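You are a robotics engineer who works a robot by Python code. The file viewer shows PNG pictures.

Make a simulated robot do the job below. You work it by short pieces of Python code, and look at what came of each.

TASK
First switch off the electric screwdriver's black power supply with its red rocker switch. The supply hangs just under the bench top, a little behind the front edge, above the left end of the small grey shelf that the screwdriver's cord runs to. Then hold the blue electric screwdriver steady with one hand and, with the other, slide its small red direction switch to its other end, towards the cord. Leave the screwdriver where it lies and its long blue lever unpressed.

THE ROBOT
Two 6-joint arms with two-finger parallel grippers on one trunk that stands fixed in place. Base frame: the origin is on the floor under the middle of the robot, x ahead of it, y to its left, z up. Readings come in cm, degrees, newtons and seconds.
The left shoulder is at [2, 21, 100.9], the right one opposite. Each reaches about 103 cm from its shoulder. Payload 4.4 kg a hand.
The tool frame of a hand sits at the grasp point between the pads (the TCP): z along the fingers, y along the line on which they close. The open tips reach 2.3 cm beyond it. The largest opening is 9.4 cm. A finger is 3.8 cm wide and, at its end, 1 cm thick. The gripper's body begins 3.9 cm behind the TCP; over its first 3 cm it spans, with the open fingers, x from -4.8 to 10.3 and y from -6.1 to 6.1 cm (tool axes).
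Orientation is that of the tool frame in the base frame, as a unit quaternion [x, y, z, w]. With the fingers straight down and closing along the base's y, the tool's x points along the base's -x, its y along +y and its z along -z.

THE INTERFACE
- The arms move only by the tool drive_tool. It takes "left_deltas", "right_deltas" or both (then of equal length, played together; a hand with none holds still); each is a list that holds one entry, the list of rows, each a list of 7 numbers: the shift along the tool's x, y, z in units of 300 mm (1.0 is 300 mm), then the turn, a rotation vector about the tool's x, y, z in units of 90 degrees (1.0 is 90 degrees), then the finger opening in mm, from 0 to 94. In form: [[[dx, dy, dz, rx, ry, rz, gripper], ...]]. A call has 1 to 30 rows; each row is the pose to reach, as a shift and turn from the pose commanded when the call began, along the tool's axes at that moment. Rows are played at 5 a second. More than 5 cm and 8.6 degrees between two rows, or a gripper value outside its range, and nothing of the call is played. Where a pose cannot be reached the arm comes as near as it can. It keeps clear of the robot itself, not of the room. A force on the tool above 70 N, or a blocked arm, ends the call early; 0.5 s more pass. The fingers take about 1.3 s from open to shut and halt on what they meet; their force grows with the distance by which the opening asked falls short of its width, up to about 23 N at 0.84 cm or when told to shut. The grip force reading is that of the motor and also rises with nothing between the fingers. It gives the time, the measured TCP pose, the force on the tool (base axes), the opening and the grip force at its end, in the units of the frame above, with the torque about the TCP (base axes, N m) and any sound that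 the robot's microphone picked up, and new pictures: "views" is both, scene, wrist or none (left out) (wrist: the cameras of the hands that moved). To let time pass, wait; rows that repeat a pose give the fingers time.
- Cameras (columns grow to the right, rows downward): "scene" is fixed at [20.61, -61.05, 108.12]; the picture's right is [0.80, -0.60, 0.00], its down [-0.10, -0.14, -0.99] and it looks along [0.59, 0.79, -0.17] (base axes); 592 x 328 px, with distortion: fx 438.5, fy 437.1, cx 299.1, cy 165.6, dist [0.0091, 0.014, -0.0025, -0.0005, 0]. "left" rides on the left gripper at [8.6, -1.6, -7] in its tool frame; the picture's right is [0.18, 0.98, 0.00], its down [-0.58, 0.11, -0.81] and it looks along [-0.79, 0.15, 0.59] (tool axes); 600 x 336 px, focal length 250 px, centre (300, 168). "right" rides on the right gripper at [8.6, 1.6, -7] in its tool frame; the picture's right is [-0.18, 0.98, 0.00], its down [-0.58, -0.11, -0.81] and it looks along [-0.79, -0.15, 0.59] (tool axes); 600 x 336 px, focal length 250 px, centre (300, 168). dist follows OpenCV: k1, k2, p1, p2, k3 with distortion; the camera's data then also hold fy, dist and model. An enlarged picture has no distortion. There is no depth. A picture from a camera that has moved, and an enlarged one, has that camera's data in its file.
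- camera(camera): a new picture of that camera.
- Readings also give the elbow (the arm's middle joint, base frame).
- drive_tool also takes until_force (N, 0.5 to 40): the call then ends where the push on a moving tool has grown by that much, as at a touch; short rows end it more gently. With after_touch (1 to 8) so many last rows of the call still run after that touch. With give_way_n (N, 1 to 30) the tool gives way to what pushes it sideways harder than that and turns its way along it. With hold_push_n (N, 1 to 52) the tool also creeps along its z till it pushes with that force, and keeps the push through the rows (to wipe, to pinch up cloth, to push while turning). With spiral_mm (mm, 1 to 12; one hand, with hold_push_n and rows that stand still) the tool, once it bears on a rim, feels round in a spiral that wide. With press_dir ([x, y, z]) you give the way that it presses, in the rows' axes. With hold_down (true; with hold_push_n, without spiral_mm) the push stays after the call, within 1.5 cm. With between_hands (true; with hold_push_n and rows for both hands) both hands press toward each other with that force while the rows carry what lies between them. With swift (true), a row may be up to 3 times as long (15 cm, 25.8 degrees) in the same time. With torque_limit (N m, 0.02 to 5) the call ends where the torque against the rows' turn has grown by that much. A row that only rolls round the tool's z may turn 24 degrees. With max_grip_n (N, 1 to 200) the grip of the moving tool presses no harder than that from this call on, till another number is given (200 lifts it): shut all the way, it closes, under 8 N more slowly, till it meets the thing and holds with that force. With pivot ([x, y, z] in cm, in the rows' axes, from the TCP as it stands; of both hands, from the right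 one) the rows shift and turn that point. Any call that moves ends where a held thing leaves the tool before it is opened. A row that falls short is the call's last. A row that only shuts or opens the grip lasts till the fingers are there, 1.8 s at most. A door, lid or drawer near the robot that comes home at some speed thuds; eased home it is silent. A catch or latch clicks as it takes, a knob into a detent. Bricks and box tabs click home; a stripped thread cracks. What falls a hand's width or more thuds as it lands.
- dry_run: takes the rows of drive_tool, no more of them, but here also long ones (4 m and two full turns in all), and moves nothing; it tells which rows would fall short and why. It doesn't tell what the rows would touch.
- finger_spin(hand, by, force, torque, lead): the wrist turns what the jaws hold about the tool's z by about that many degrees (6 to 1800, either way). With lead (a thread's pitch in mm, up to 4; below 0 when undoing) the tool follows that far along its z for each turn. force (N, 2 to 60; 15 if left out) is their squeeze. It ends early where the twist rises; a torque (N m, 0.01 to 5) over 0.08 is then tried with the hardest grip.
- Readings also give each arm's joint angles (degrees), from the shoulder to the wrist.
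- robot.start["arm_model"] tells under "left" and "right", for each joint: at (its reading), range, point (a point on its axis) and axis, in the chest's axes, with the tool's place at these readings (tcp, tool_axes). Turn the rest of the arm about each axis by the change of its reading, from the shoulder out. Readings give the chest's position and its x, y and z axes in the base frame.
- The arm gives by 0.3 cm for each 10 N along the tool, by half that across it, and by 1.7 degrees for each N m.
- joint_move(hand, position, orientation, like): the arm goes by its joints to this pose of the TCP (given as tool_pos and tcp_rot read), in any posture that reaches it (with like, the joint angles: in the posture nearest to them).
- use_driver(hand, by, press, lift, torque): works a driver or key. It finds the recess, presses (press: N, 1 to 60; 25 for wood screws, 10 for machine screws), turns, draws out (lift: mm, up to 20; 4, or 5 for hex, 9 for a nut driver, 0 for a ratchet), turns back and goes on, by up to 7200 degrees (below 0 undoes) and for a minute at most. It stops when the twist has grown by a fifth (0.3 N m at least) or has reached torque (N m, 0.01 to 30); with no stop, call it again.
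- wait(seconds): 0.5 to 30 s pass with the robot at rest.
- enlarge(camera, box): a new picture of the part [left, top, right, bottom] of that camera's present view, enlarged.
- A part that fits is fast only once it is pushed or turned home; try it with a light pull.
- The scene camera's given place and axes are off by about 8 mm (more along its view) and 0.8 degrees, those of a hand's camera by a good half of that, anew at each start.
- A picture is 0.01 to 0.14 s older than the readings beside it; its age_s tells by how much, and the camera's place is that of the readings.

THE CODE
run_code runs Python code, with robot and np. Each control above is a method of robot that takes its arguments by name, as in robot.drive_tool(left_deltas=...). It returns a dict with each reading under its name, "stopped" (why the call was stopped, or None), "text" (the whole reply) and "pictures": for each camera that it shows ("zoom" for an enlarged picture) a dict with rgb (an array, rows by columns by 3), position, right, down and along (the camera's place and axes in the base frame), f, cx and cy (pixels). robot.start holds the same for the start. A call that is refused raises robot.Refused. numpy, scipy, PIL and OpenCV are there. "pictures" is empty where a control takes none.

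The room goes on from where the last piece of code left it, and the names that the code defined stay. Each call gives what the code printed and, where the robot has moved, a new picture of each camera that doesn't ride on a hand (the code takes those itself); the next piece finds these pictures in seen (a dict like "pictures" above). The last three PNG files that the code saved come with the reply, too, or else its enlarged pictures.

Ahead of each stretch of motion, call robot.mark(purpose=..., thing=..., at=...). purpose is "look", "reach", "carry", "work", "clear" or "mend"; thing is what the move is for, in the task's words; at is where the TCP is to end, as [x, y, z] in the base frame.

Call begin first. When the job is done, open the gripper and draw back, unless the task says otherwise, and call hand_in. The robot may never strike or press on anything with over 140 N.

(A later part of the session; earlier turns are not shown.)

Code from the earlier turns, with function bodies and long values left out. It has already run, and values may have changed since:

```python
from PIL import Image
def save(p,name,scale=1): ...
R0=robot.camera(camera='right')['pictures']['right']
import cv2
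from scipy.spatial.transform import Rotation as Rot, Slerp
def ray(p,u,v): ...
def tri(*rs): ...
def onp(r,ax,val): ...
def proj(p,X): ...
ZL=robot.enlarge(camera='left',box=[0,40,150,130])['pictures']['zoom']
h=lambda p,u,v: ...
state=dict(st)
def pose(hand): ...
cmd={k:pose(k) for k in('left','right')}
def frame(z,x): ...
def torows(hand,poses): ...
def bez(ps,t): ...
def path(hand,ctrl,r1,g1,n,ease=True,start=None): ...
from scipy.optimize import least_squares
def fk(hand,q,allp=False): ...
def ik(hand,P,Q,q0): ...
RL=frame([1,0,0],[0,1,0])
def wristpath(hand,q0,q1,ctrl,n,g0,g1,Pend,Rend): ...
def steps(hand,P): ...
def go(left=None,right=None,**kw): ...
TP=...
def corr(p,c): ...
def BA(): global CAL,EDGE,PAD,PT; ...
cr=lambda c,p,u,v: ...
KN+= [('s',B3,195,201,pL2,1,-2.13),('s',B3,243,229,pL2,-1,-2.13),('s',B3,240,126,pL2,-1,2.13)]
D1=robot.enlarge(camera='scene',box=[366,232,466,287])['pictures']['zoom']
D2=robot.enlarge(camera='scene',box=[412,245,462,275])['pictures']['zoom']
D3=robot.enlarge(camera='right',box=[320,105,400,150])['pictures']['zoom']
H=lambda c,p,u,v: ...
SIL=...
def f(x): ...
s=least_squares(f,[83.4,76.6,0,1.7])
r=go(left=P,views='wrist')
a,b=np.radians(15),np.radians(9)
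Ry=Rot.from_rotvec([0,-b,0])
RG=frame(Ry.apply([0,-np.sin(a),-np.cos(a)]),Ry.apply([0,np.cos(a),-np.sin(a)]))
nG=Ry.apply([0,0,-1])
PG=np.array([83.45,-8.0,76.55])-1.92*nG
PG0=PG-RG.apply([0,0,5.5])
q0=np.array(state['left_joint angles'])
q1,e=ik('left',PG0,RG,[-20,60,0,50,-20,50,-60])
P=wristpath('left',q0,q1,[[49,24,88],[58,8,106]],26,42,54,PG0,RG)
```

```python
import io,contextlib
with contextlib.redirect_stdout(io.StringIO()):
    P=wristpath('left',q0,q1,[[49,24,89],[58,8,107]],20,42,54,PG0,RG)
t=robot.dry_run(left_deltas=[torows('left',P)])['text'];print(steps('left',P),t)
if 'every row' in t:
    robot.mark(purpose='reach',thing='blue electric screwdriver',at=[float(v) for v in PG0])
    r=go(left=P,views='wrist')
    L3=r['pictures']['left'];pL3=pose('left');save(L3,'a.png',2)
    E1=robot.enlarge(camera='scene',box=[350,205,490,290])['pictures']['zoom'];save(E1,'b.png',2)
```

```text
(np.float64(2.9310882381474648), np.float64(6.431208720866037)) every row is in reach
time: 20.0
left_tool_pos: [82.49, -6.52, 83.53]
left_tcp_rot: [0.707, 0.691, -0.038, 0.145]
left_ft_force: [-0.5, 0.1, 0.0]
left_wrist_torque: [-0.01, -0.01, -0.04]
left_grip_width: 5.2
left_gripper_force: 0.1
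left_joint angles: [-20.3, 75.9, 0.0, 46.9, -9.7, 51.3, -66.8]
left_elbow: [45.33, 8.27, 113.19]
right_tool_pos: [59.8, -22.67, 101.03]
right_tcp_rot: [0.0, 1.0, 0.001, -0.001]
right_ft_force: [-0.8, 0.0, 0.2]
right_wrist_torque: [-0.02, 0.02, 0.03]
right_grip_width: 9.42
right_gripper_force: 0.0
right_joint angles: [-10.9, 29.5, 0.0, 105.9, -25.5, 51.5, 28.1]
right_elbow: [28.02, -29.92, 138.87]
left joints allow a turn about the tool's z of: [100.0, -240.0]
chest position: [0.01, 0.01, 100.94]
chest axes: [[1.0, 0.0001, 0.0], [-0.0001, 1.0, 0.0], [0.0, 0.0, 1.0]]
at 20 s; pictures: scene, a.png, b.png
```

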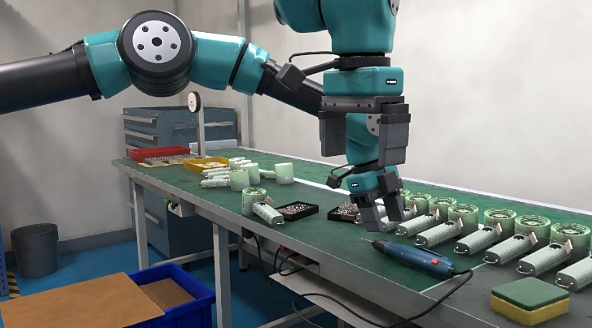

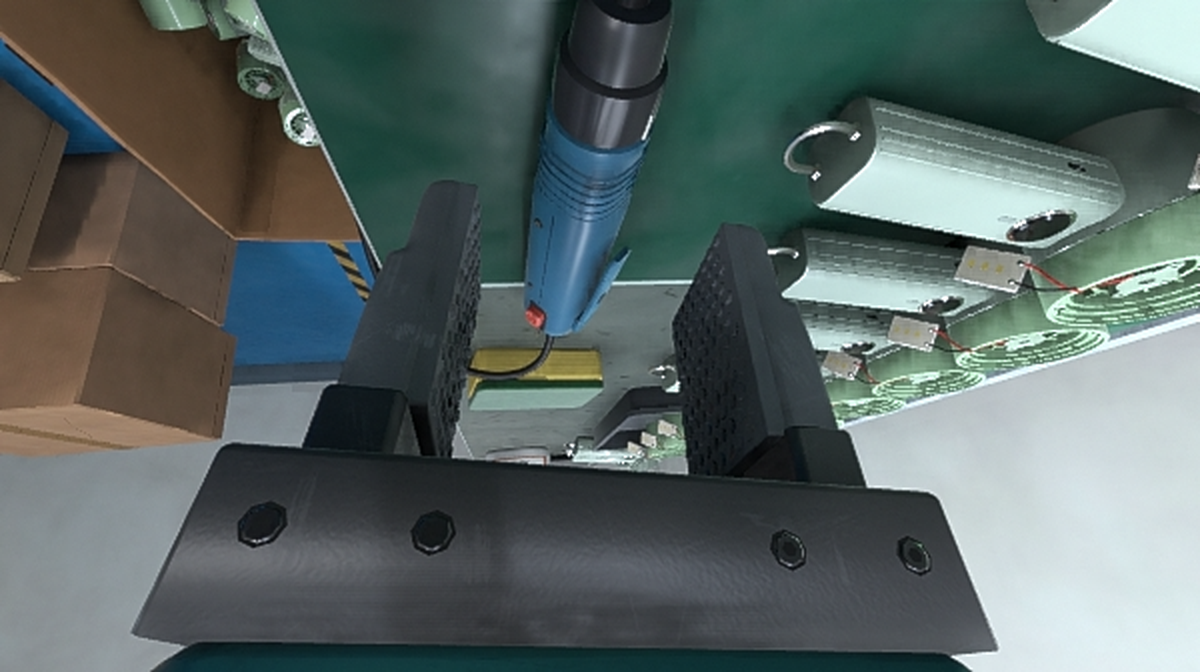

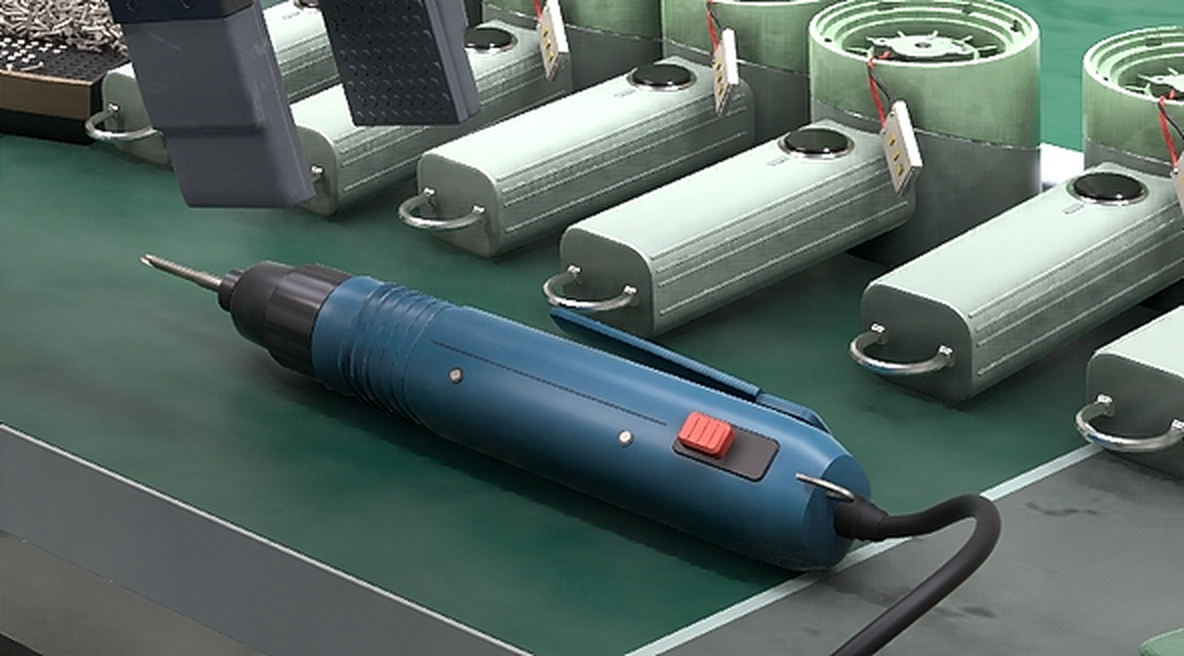

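```python
E2=robot.enlarge(camera='left',box=[190,50,410,175])['pictures']['zoom']
KN+=[('s',E1,177,62.5,pL3,1,2.6),('s',E1,230.5,61.5,pL3,-1,2.6),('s',E1,156,100,pL3,-1,-2.6)]
BA()
def overlay(c,p,name,pts=(),polys=(),s=2):
    pc=corr(p,CAL[c]);im=np.ascontiguousarray(np.array(Image.fromarray(p['rgb']).resize((p['rgb'].shape[1]*s,p['rgb'].shape[0]*s),Image.LANCZOS)))
    for X in pts: cv2.circle(im,tuple(int(v) for v in proj(pc,X)*s),3,(255,255,0),-1)
    for pl in polys: cv2.polylines(im,[np.array([proj(pc,X)*s for X in pl]).astype(np.int32)],True,(255,0,255),1)
    Image.fromarray(im).save(name)
circ=lambda y,R=1.6:[np.array([83.45+R*np.cos(t),y,76.55+R*np.sin(t)]) for t in np.linspace(0,6.283,40)]
tips=lambda P_,R_,g:[[P_+R_.apply([sx*1.82,s*yy,2.27]) for sx,yy in((1,g/2),(1,g/2+1),(-1,g/2+1),(-1,g/2))] for s in(1,-1)]
pts=[PT[k] for k in('screw1','screw2','seamB','seamF','sw','lever')]
overlay('l',E2,'a.png',pts,[circ(-10.3),circ(-18)]+tips(PG,RG,5.2))
overlay('s',E1,'b.png',pts,[circ(-10.3),circ(-18)]+tips(PG,RG,5.2))
print(np.array(tips(PG,RG,5.2)))
```

```text
cost 59.09968108569282 227 4.513585061378311 {'s': array([ 0.17,  0.44, -1.52, -0.16,  0.16,  0.82]), 'l': array([ 0.11, -0.52,  0.42,  0.06, -0.11,  0.03]), 'r': array([0.33, 0.2 , 0.39, 0.07, 0.23, 0.22])} [1.82 2.26] [75.11 -0.   74.85] -0.004326187574684541
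{'screw1': array([ 81.95, -16.69,  77.2 ]), 'screw2': array([ 81.96, -11.7 ,  77.21]), 'tip': array([83.48,  0.52, 76.57]), 'tape': array([ 75.21, -20.79,  74.96]), 'shelf': array([76.85, 26.46, 60.84]), 'BR': array([81.22, 16.78, 65.55]), 'O': array([81.1 , 19.35, 66.14]), 'R': array([81.06, 24.14, 66.13]), 'rockBR': array([80.73, 24.72, 67.17]), 'rockTR': array([80.32, 24.67, 69.09]), 'LED': array([80.95, 22.87, 68.21]), 'seamB': array([ 82.36, -17.5 ,  77.66]), 'seamF': array([ 82.38, -10.57,  77.64]), 'sw': array([ 82.16, -18.65,  77.92]), 'lever': array([ 84.87, -12.3 ,  78.38]), 'ring': array([ 82.53, -20.84,  77.5 ])}
[[[ 86.13  -6.83  76.22]
  [ 87.12  -6.83  76.38]
  [ 86.97 -10.35  77.31]
  [ 85.99 -10.35  77.15]]

 [[ 81.    -6.83  75.41]
  [ 80.01  -6.83  75.25]
  [ 79.86 -10.35  76.18]
  [ 80.85 -10.35  76.34]]]
at 20 s; pictures: a.png, b.png
```

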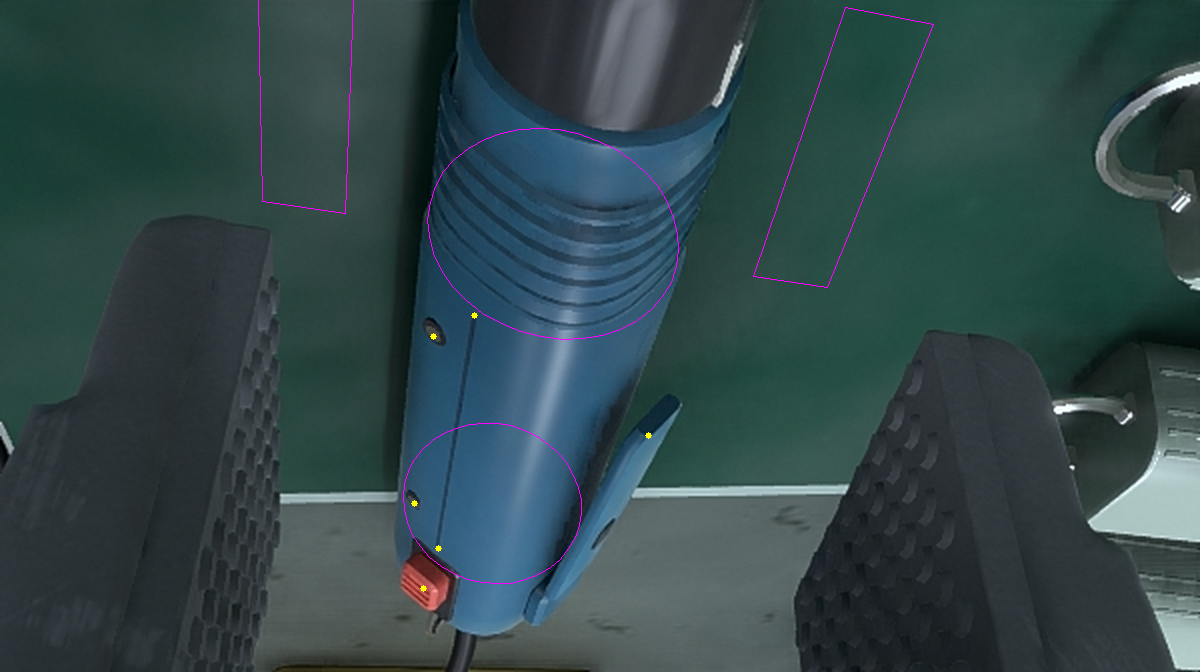

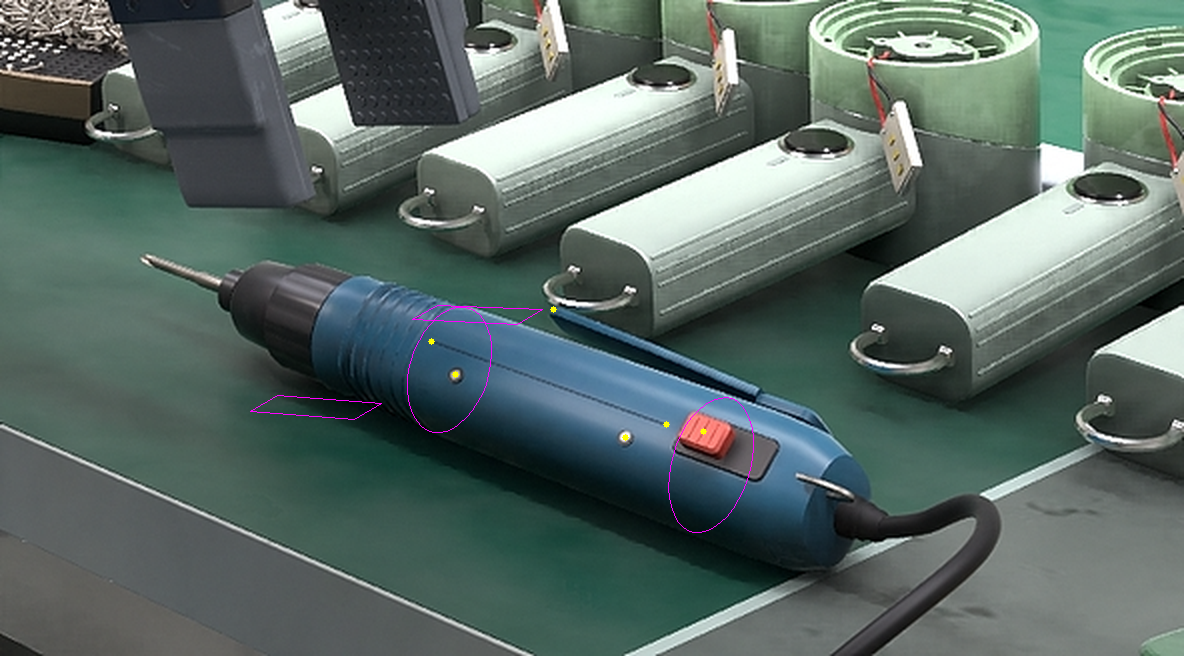

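```python
PG=np.array([83.15,-8.25,78.45])
cmd['left']=((pose('left')[0]+cmd['left'][0])/2,RG)
robot.mark(purpose='reach',thing='blue electric screwdriver',at=[float(v) for v in PG])
P=path('left',[PG],RG,44,9)
r=go(left=P,until_force=6)
err=pose('left')[0]-PG;print('err',err)
if not r['stopped'] and abs(err[0])<.3 and abs(err[2])<.3:
    r=go(left=[(PG,RG,0)],max_grip_n=20,views='wrist')
E3=robot.enlarge(camera='left',box=[190,90,410,215])['pictures']['zoom'];save(E3,'a.png',2)
E4=robot.enlarge(camera='scene',box=[350,205,490,290])['pictures']['zoom'];overlay('s',E4,'b.png',pts)
```

```text
time: 22.8
left_tool_pos: [83.09, -8.36, 78.34]
left_tcp_rot: [0.707, 0.691, -0.038, 0.146]
left_ft_force: [0.1, -1.3, -0.6]
left_wrist_torque: [0.0, -0.01, 0.0]
left_grip_width: 4.31
left_gripper_force: 0.1
left_joint angles: [-20.1, 83.2, 0.0, 38.8, -9.5, 51.9, -67.2]
left_elbow: [46.33, 6.3, 107.82]
right_tool_pos: [59.81, -22.68, 101.03]
right_tcp_rot: [0.0, 1.0, 0.001, -0.001]
right_ft_force: [0.2, -0.3, 0.1]
right_wrist_torque: [0.0, 0.01, 0.02]
right_grip_width: 9.42
right_gripper_force: 0.0
right_joint angles: [-10.9, 29.5, 0.0, 105.9, -25.5, 51.5, 28.1]
right_elbow: [28.02, -29.92, 138.87]
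left joints allow a turn about the tool's z of: [100.0, -240.0]
chest position: [0.02, 0.01, 100.94]
chest axes: [[1.0, 0.0, -0.0001], [0.0, 1.0, 0.0], [0.0001, 0.0, 1.0]]
err [-0.06 -0.11 -0.11]
time: 23.7
left_tool_pos: [83.12, -8.31, 78.52]
left_tcp_rot: [0.706, 0.692, -0.038, 0.147]
left_ft_force: [1.0, -1.5, 1.5]
left_mean force: [0.64, -0.28, 0.23]
left_wrist_torque: [-0.09, -0.02, 0.06]
left_grip_width: 3.28
left_gripper_force: 18.5
left_joint angles: [-20.1, 83.0, 0.0, 39.4, -9.6, 51.5, -67.0]
left_elbow: [46.08, 6.56, 108.16]
right_tool_pos: [59.8, -22.68, 101.04]
right_tcp_rot: [0.0, 1.0, 0.001, -0.001]
right_ft_force: [0.6, 1.2, -0.4]
right_mean force: [-0.11, 0.3, -0.2]
right_wrist_torque: [0.01, -0.01, 0.0]
right_grip_width: 9.42
right_gripper_force: 0.0
right_joint angles: [-10.9, 29.5, 0.0, 105.9, -25.5, 51.5, 28.1]
right_elbow: [28.02, -29.92, 138.87]
left joints allow a turn about the tool's z of: [100.0, -240.0]
chest position: [0.01, 0.01, 100.94]
chest axes: [[1.0, -0.0001, 0.0], [0.0001, 1.0, 0.0], [0.0, 0.0, 1.0]]
at 24 s; pictures: scene, a.png, b.png
```

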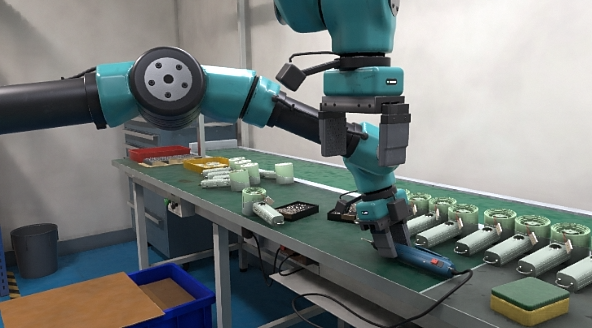

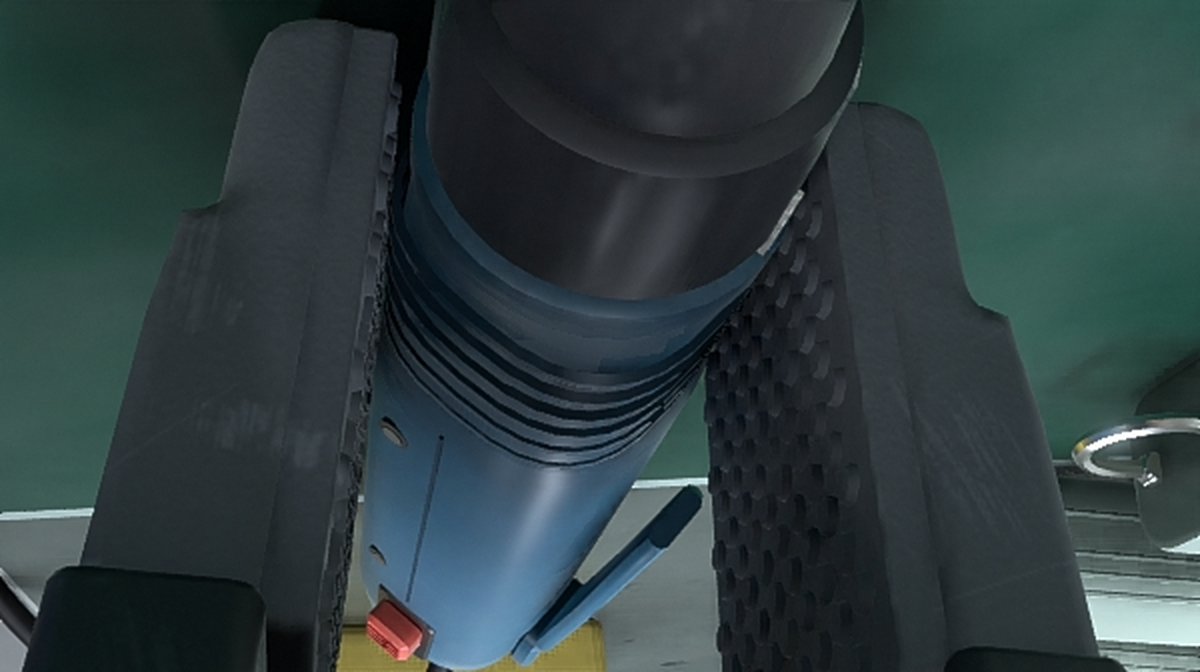

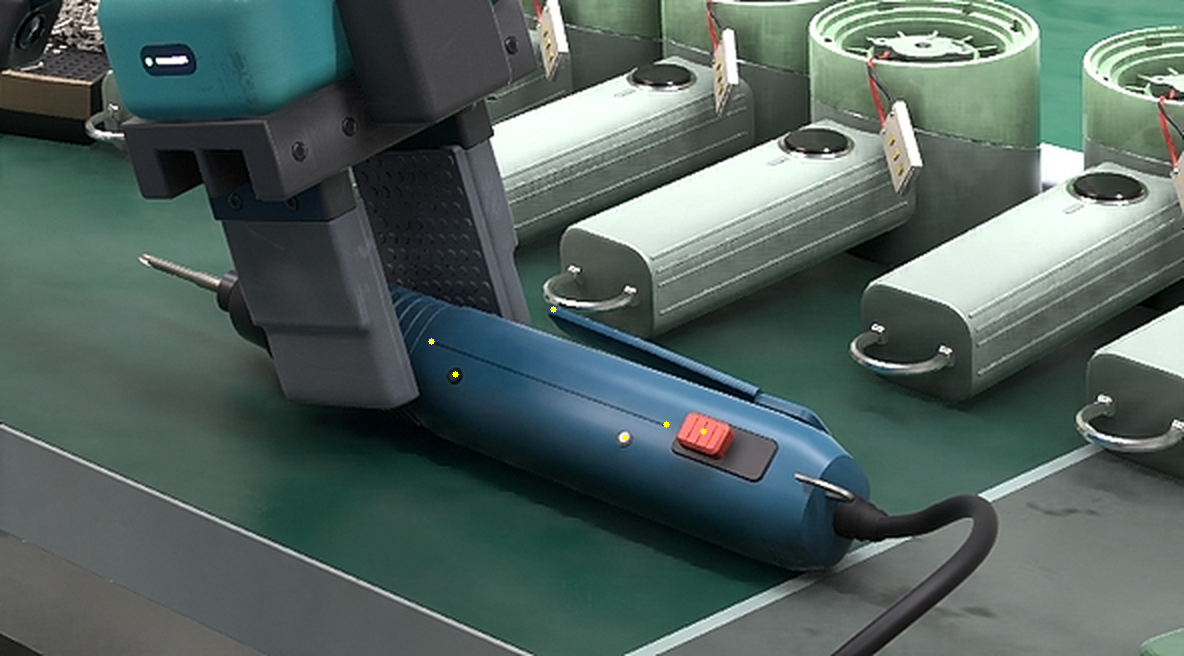

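```python
th=np.radians(41)
RS=frame([np.sin(th),0,-np.cos(th)],[-np.cos(th),0,-np.sin(th)]);zS=RS.apply([0,0,1])
AX=lambda y:np.array([83.47,y,76.55])
PS=AX(-19.7)-zS*(1.7+2.27);PS0=PS-zS*2.0
print(PS,PS0,'cam low',PS+RS.apply([10.3,1.6,-5.3]))
q0=np.array(state['right_joint angles'])
for Pp in(PS0,PS,PS+[0,-1.6,0]): print(ik('right',Pp,RS,[-5,55,0,80,-60,20,60]))
print('cord on bench',[onp(cr('r',R0,u/2,v/2),2,76.3) for u,v in((620,271),(592,250),(587,220),(600,170),(625,135))])
cmd['right']=pose('right')
P=path('right',[[70,-20.5,93],PS0],RS,44,14)
q=q0
for p,rr,g in P:
    q,e=ik('right',p,rr,q);print(p,q,e)
print(steps('right',P),robot.dry_run(right_deltas=[torows('right',P+[(PS,RS,44),(PS+[0,-1.6,0],RS,44)])])['text'])
```

```text
[ 80.87 -19.7   79.55] [ 79.55 -19.7   81.06] cam low [ 69.61 -18.1   76.79]
(array([   5.95,   56.45,    0.  ,   95.8 , -145.06,   19.31,  128.69]), 0.0)
(array([   6.24,   58.87,    0.  ,   92.66, -144.41,   18.64,  127.74]), 0.0)
(array([   7.61,   58.43,    0.  ,   92.4 , -146.06,   17.69,  128.2 ]), 0.0)
cord on bench [array([ 84.58, -24.82,  76.3 ]), array([ 81.55, -26.81,  76.3 ]), array([ 78.2 , -26.56,  76.3 ]), array([ 73.75, -24.66,  76.3 ]), array([ 71.31, -22.44,  76.3 ])]
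[ 60.68 -22.5  100.34] [-10.51  30.27   0.   106.   -26.8   49.05  28.9 ] 0.0
[ 61.82 -22.26  99.41] [-10.21  31.34   0.   106.1  -28.92  45.91  30.45] 0.0
[ 63.17 -21.99  98.26] [ -9.79  32.68   0.   106.26 -31.85  42.13  32.69] 0.0
[ 64.7  -21.71  96.92] [ -9.2   34.25   0.   106.51 -35.88  37.83  35.88] 0.0
[ 66.35 -21.41  95.41] [ -8.41  36.03   0.   106.87 -41.45  33.2   40.46] 0.0
[ 68.08 -21.12  93.77] [ -7.31  37.99   0.   107.33 -49.31  28.45  47.1 ] 0.0
[ 69.84 -20.84  92.02] [ -5.76  40.11   0.   107.82 -60.48  23.99  56.68] 0.0
[ 71.59 -20.59  90.22] [ -3.63  42.39   0.   107.99 -75.53  20.4   69.63] 0.0
[ 73.29 -20.36  88.39] [ -1.16  44.86   0.   107.23 -92.79  18.23  84.39] 0.0
[ 74.89 -20.17  86.61] [   1.15   47.5     0.    105.38 -108.97   17.41   98.15] 0.0
[ 76.36 -20.    84.92] [   2.98   50.14    0.    102.88 -122.25   17.47  109.41] 0.0
[ 77.65 -19.87  83.39] [   4.34   52.62    0.    100.22 -132.46   17.98  118.05] 0.0
[ 78.73 -19.77  82.08] [   5.3    54.76    0.     97.78 -139.93   18.66  124.37] 0.0
[ 79.55 -19.7   81.06] [   5.95   56.45    0.     95.8  -145.06   19.31  128.69] 0.0
(np.float64(2.5299038043301807), np.float64(3.655975805003587)) every row is in reach
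at 24 s; pictures: scene
```

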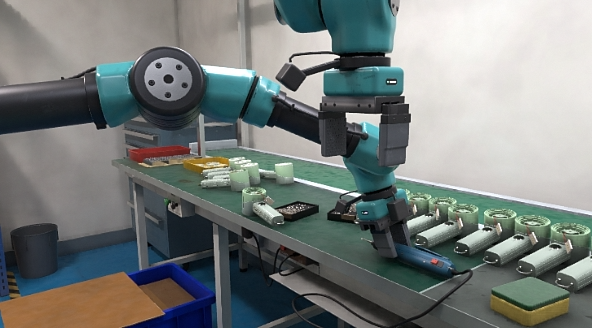

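```python
robot.mark(purpose='reach',thing='red direction switch',at=[float(v) for v in PS0])
P=path('right',[[70,-20.5,93],PS0],RS,44,16)
r=go(right=P,views='wrist');pR1=pose('right')
def look():
    global F1,F2,F3
    F1=robot.enlarge(camera='right',box=[190,50,410,175])['pictures']['zoom']
    F2=robot.enlarge(camera='scene',box=[395,225,485,285])['pictures']['zoom']
    F3=robot.enlarge(camera='left',box=[205,170,325,240])['pictures']['zoom']
    p,rr=pose('right');g=state['right_grip_width']
    overlay('r',F1,'a.png',pts,tips(p,rr,g));overlay('s',F2,'b.png',pts,tips(p,rr,g));overlay('l',F3,'c.png',pts,tips(p,rr,g)[:1])
    e=p+rr.apply([0,g/2,2.27]);print('pad edge y',e[1],'radius',(AX(e[1])-e)@rr.apply([0,0,1]))
look()
```

```text
time: 27.3
left_tool_pos: [83.11, -8.32, 78.52]
left_tcp_rot: [0.706, 0.692, -0.038, 0.146]
left_ft_force: [-0.3, -0.5, -0.1]
left_wrist_torque: [-0.05, 0.02, -0.05]
left_grip_width: 3.27
left_gripper_force: 18.0
left_joint angles: [-20.1, 83.0, 0.0, 39.2, -9.5, 51.7, -67.1]
left_elbow: [46.27, 6.38, 107.74]
right_tool_pos: [79.64, -19.62, 81.13]
right_tcp_rot: [0.001, 0.936, -0.001, 0.352]
right_ft_force: [0.2, -0.8, 0.1]
right_wrist_torque: [0.0, 0.01, 0.02]
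right_grip_width: 4.38
right_gripper_force: 0.0
right_joint angles: [5.8, 56.5, 0.0, 95.8, -144.8, 19.6, 128.6]
right_elbow: [42.68, -32.61, 120.58]
right joints allow a turn about the tool's z of: [40.0, -230.0]
chest position: [0.01, 0.01, 100.94]
chest axes: [[1.0, 0.0, 0.0], [0.0, 1.0, 0.0], [0.0, 0.0, 1.0]]
pad edge y -17.435856268287466 radius 3.6931489394492267
at 27 s; pictures: scene, a.png, b.png, c.png
```

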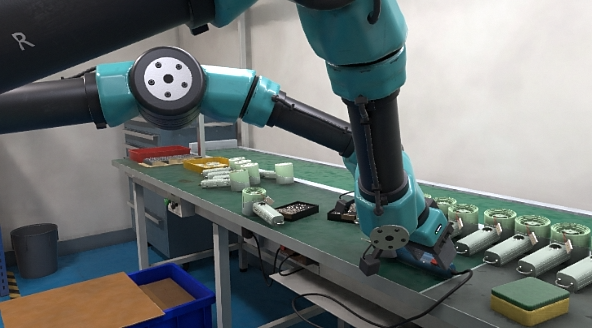

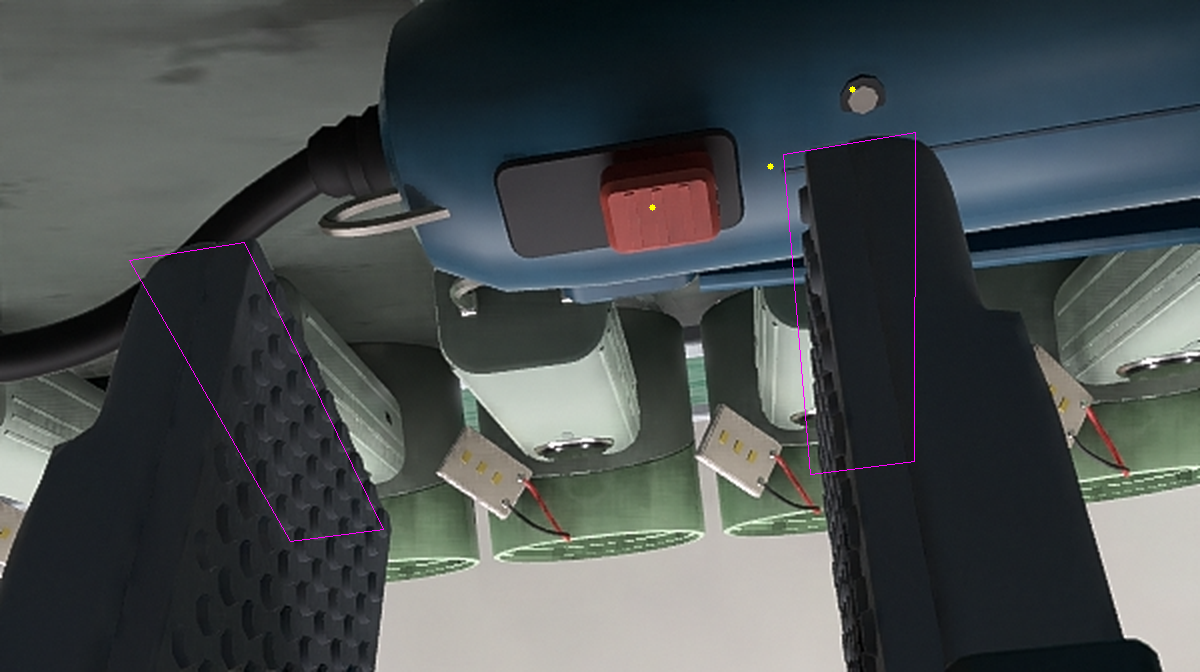

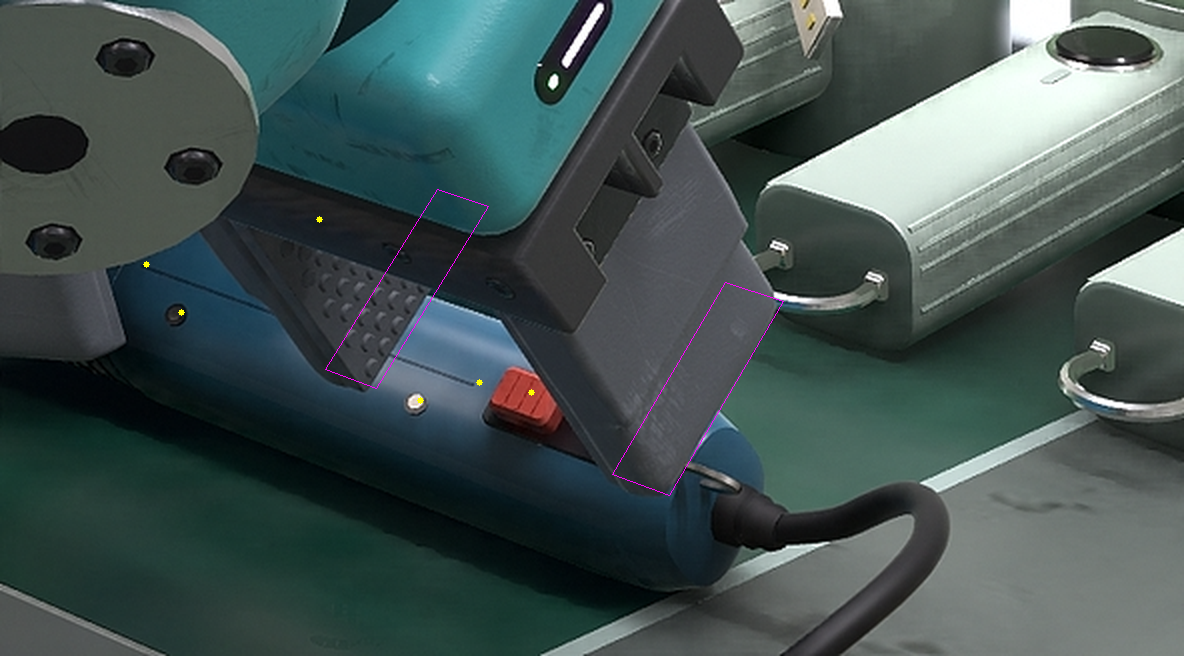

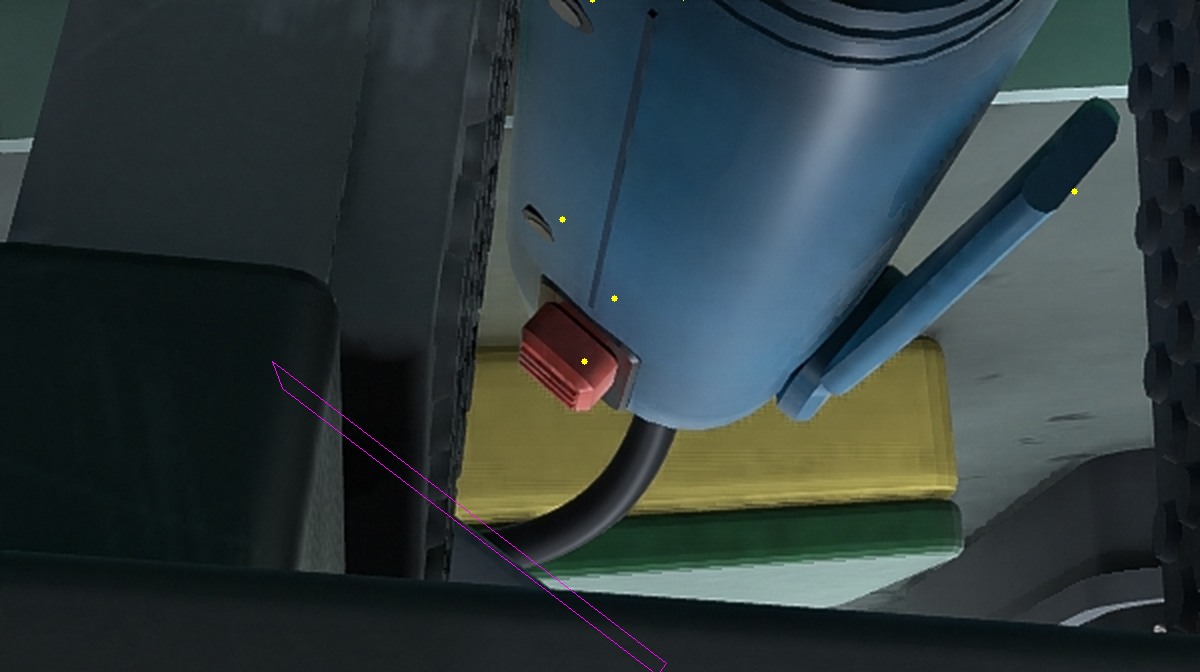

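```python
p0=pose('right')[0];cmd['right']=(p0,RS)
T=p0+zS*1.85
robot.mark(purpose='reach',thing='red direction switch',at=[float(v) for v in T])
P=[(p0+zS*d,RS,44) for d in(.4,.8,1.15,1.45,1.62,1.75,1.85)]
r=go(right=P,until_force=3)
look()
```

```text
time: 28.8
left_tool_pos: [83.11, -8.32, 78.52]
left_tcp_rot: [0.706, 0.692, -0.038, 0.146]
left_ft_force: [0.1, -0.3, 0.2]
left_wrist_torque: [0.02, 0.02, -0.02]
left_grip_width: 3.27
left_gripper_force: 18.0
left_joint angles: [-20.1, 83.0, 0.0, 39.2, -9.5, 51.7, -67.1]
left_elbow: [46.27, 6.38, 107.74]
right_tool_pos: [80.91, -19.57, 79.71]
right_tcp_rot: [0.0, 0.936, -0.001, 0.352]
right_ft_force: [0.2, 0.4, 0.3]
right_wrist_torque: [-0.02, -0.04, -0.01]
right_grip_width: 4.38
right_gripper_force: 0.2
right_joint angles: [6.0, 58.7, 0.0, 92.8, -144.2, 18.9, 127.6]
right_elbow: [43.85, -32.29, 118.78]
right joints allow a turn about the tool's z of: [40.0, -300.0]
chest position: [0.01, 0.01, 100.94]
chest axes: [[1.0, 0.0, 0.0], [0.0, 1.0, 0.0], [0.0, 0.0, 1.0]]
pad edge y -17.384253815746185 radius 1.7897244234186531
at 29 s; pictures: scene, a.png, b.png, c.png
```

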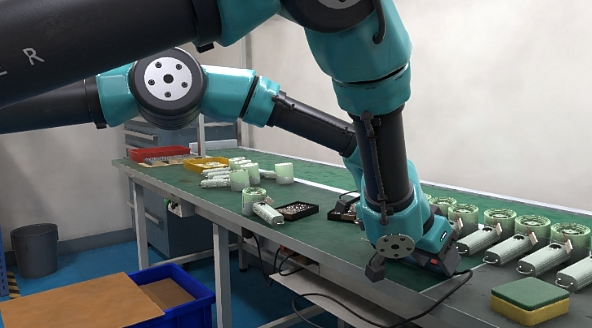

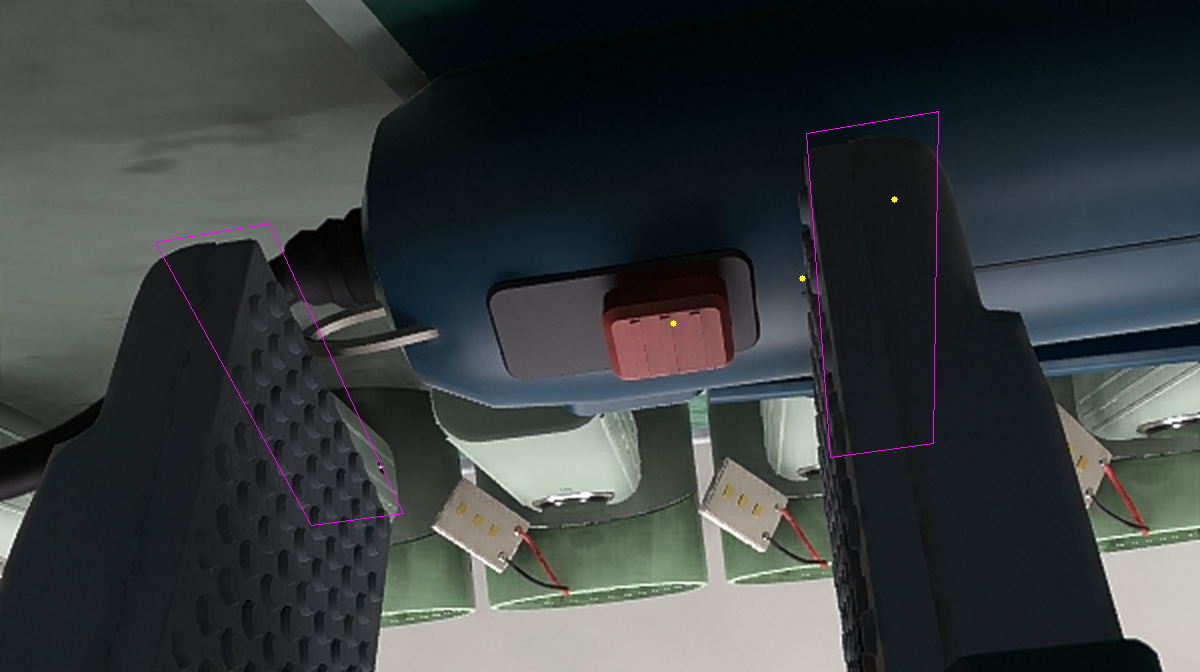

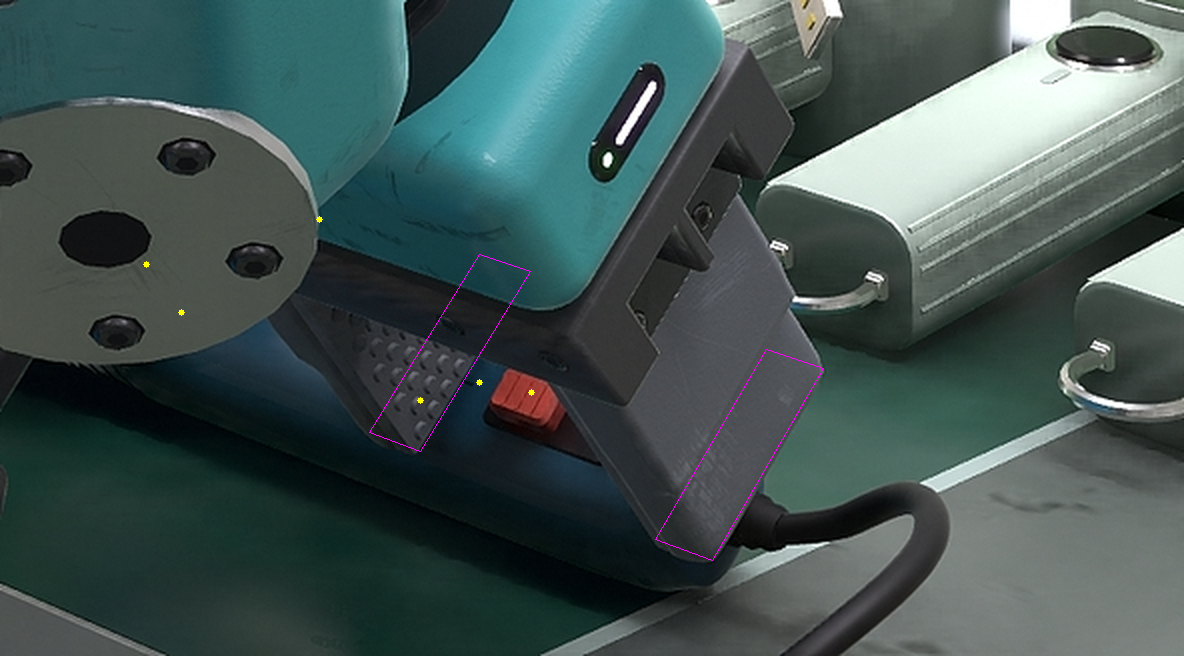

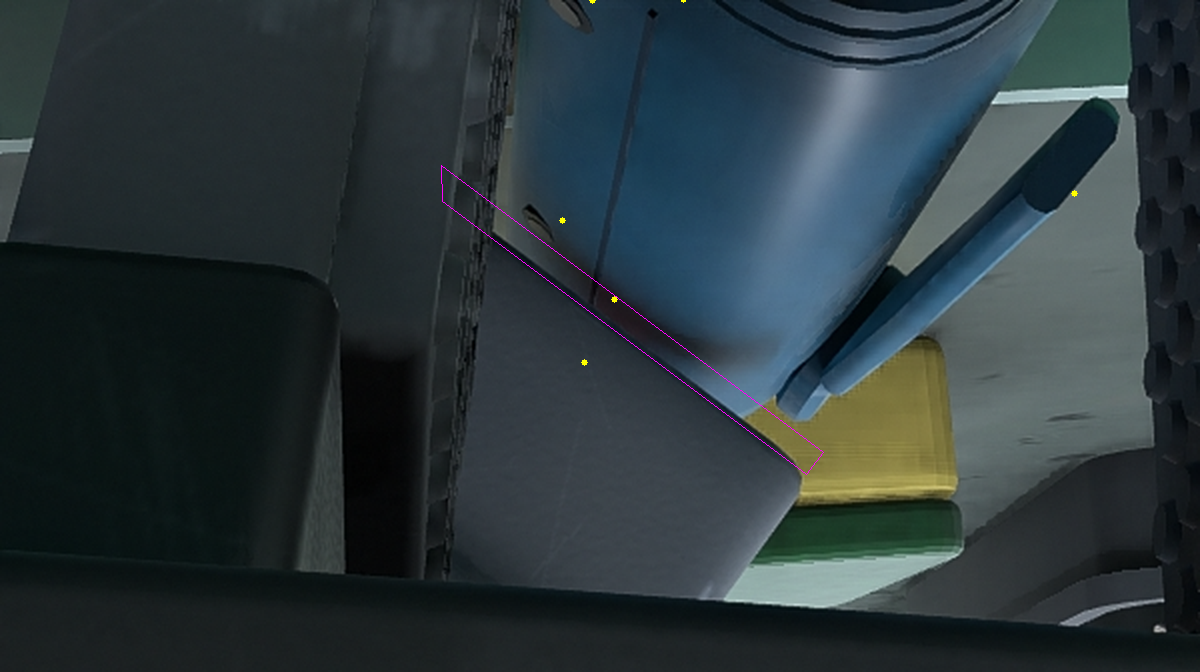

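```python
p0=pose('right')[0];cmd['right']=(p0,RS)
T=p0+[0,-1.7,0]
robot.mark(purpose='work',thing='red direction switch',at=[float(v) for v in T])
P=[(p0+np.array([0,-d,0])+zS*.04,RS,44) for d in(.25,.5,.7,.88,1.05,1.2,1.35,1.5,1.62,1.74,1.85,1.95,2.05)]
r=go(right=P,until_force=12)
look()
```

```text
time: 31.9
left_tool_pos: [83.17, -8.59, 78.41]
left_tcp_rot: [0.707, 0.691, -0.039, 0.147]
left_ft_force: [-1.4, -8.3, 0.7]
left_wrist_torque: [-0.07, 0.04, -0.05]
left_grip_width: 3.27
left_gripper_force: 18.0
left_joint angles: [-20.2, 83.1, 0.0, 39.1, -9.3, 51.7, -67.2]
left_elbow: [46.1, 6.35, 107.87]
right_tool_pos: [80.73, -21.43, 79.74]
right_tcp_rot: [-0.001, 0.936, 0.001, 0.352]
right_ft_force: [0.8, 7.1, -1.5]
right_wrist_torque: [0.1, -0.01, 0.11]
right_grip_width: 4.58
right_gripper_force: 4.1
right_joint angles: [7.8, 58.1, 0.0, 92.5, -146.9, 17.4, 128.8]
right_elbow: [43.73, -33.23, 118.56]
right joints allow a turn about the tool's z of: [40.0, -300.0]
chest position: [0.01, 0.01, 100.94]
chest axes: [[1.0, -0.0001, 0.0], [0.0001, 1.0, 0.0], [0.0, 0.0, 1.0]]
heard: click
pad edge y -19.134161651676695 radius 1.9408992177868383
at 32 s; pictures: scene, a.png, b.png, c.png
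```

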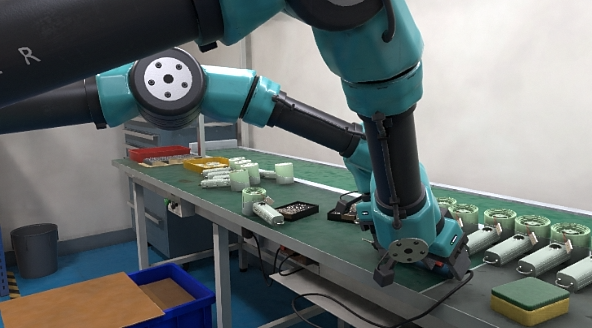

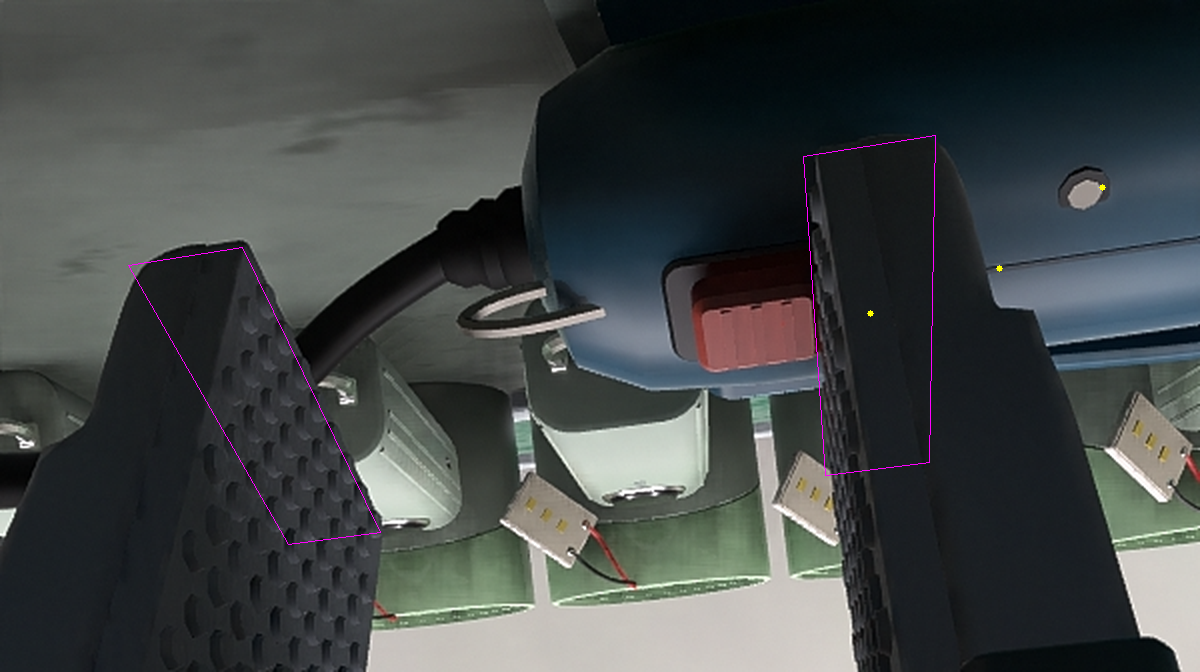

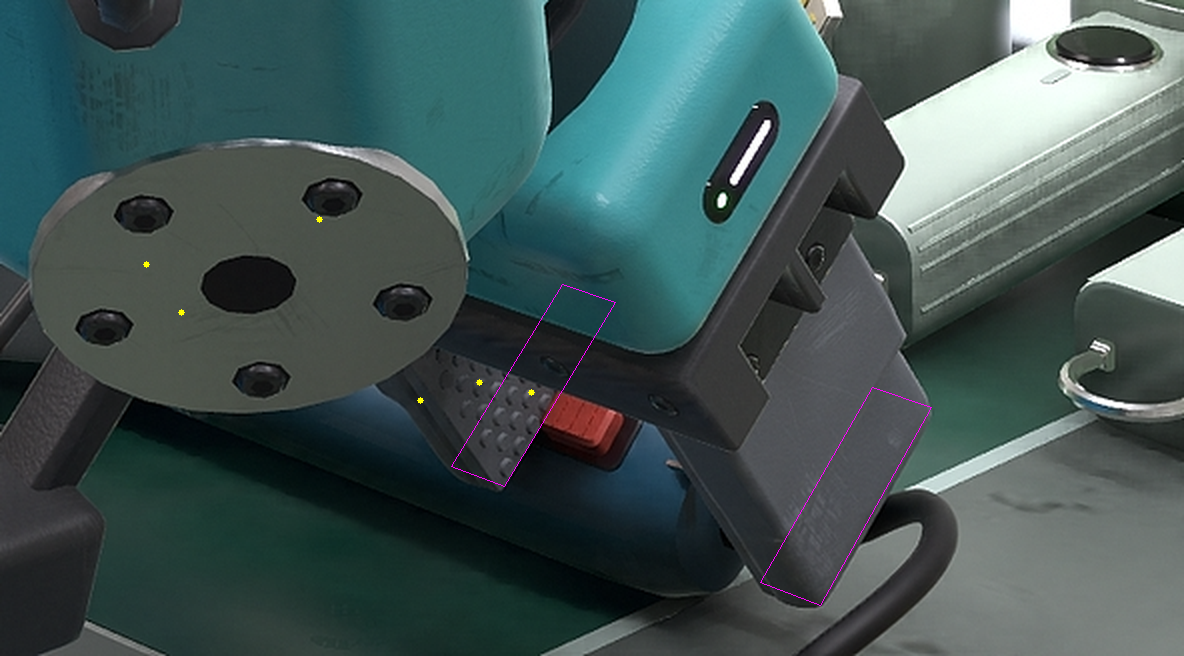

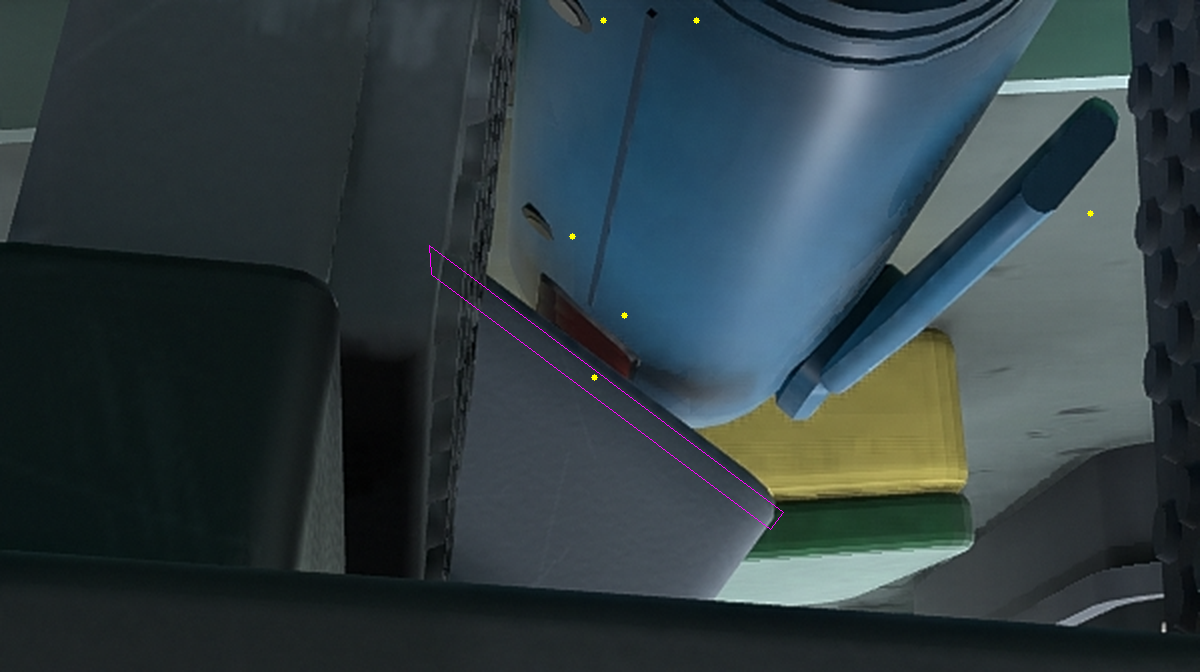

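```python
p0=cmd['right'][0]
T=p0+[0,-2.5,0]-zS*12+[0,0,2]
robot.mark(purpose='clear',thing='red direction switch',at=[float(v) for v in T])
P=[(p0+[0,.4,0]-zS*.05,RS,44),(p0+[0,.65,0]-zS*.5,RS,44)]
P+=path('right',[p0+[0,.7,0]-zS*5,T],RS,70,7,start=P[-1])
r=go(right=P)
K1=robot.enlarge(camera='right',box=[230,0,450,125])['pictures']['zoom'];save(K1,'a.png',2)
K2=robot.enlarge(camera='scene',box=[412,245,462,275])['pictures']['zoom'];save(K2,'b.png',2)
```

```text
time: 34.2
left_tool_pos: [83.24, -8.39, 78.42]
left_tcp_rot: [0.706, 0.692, -0.037, 0.146]
left_ft_force: [-0.6, -2.1, -0.3]
left_wrist_torque: [-0.03, 0.02, 0.05]
left_grip_width: 3.27
left_gripper_force: 17.8
left_joint angles: [-20.1, 83.0, 0.0, 39.2, -9.6, 51.8, -67.1]
left_elbow: [46.02, 6.31, 108.06]
right_tool_pos: [72.91, -24.11, 90.86]
right_tcp_rot: [-0.001, 0.936, -0.002, 0.353]
right_ft_force: [0.7, 0.6, 0.2]
right_wrist_torque: [-0.01, 0.02, -0.04]
right_grip_width: 7.02
right_gripper_force: 0.0
right_joint angles: [7.4, 41.2, 0.0, 109.7, -145.9, 18.1, 128.0]
right_elbow: [35.59, -35.97, 129.79]
right joints allow a turn about the tool's z of: [40.0, -300.0]
chest position: [0.01, 0.01, 100.94]
chest axes: [[1.0, 0.0001, 0.0], [-0.0001, 1.0, 0.0], [0.0, 0.0, 1.0]]
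at 34 s; pictures: scene, a.png, b.png
```

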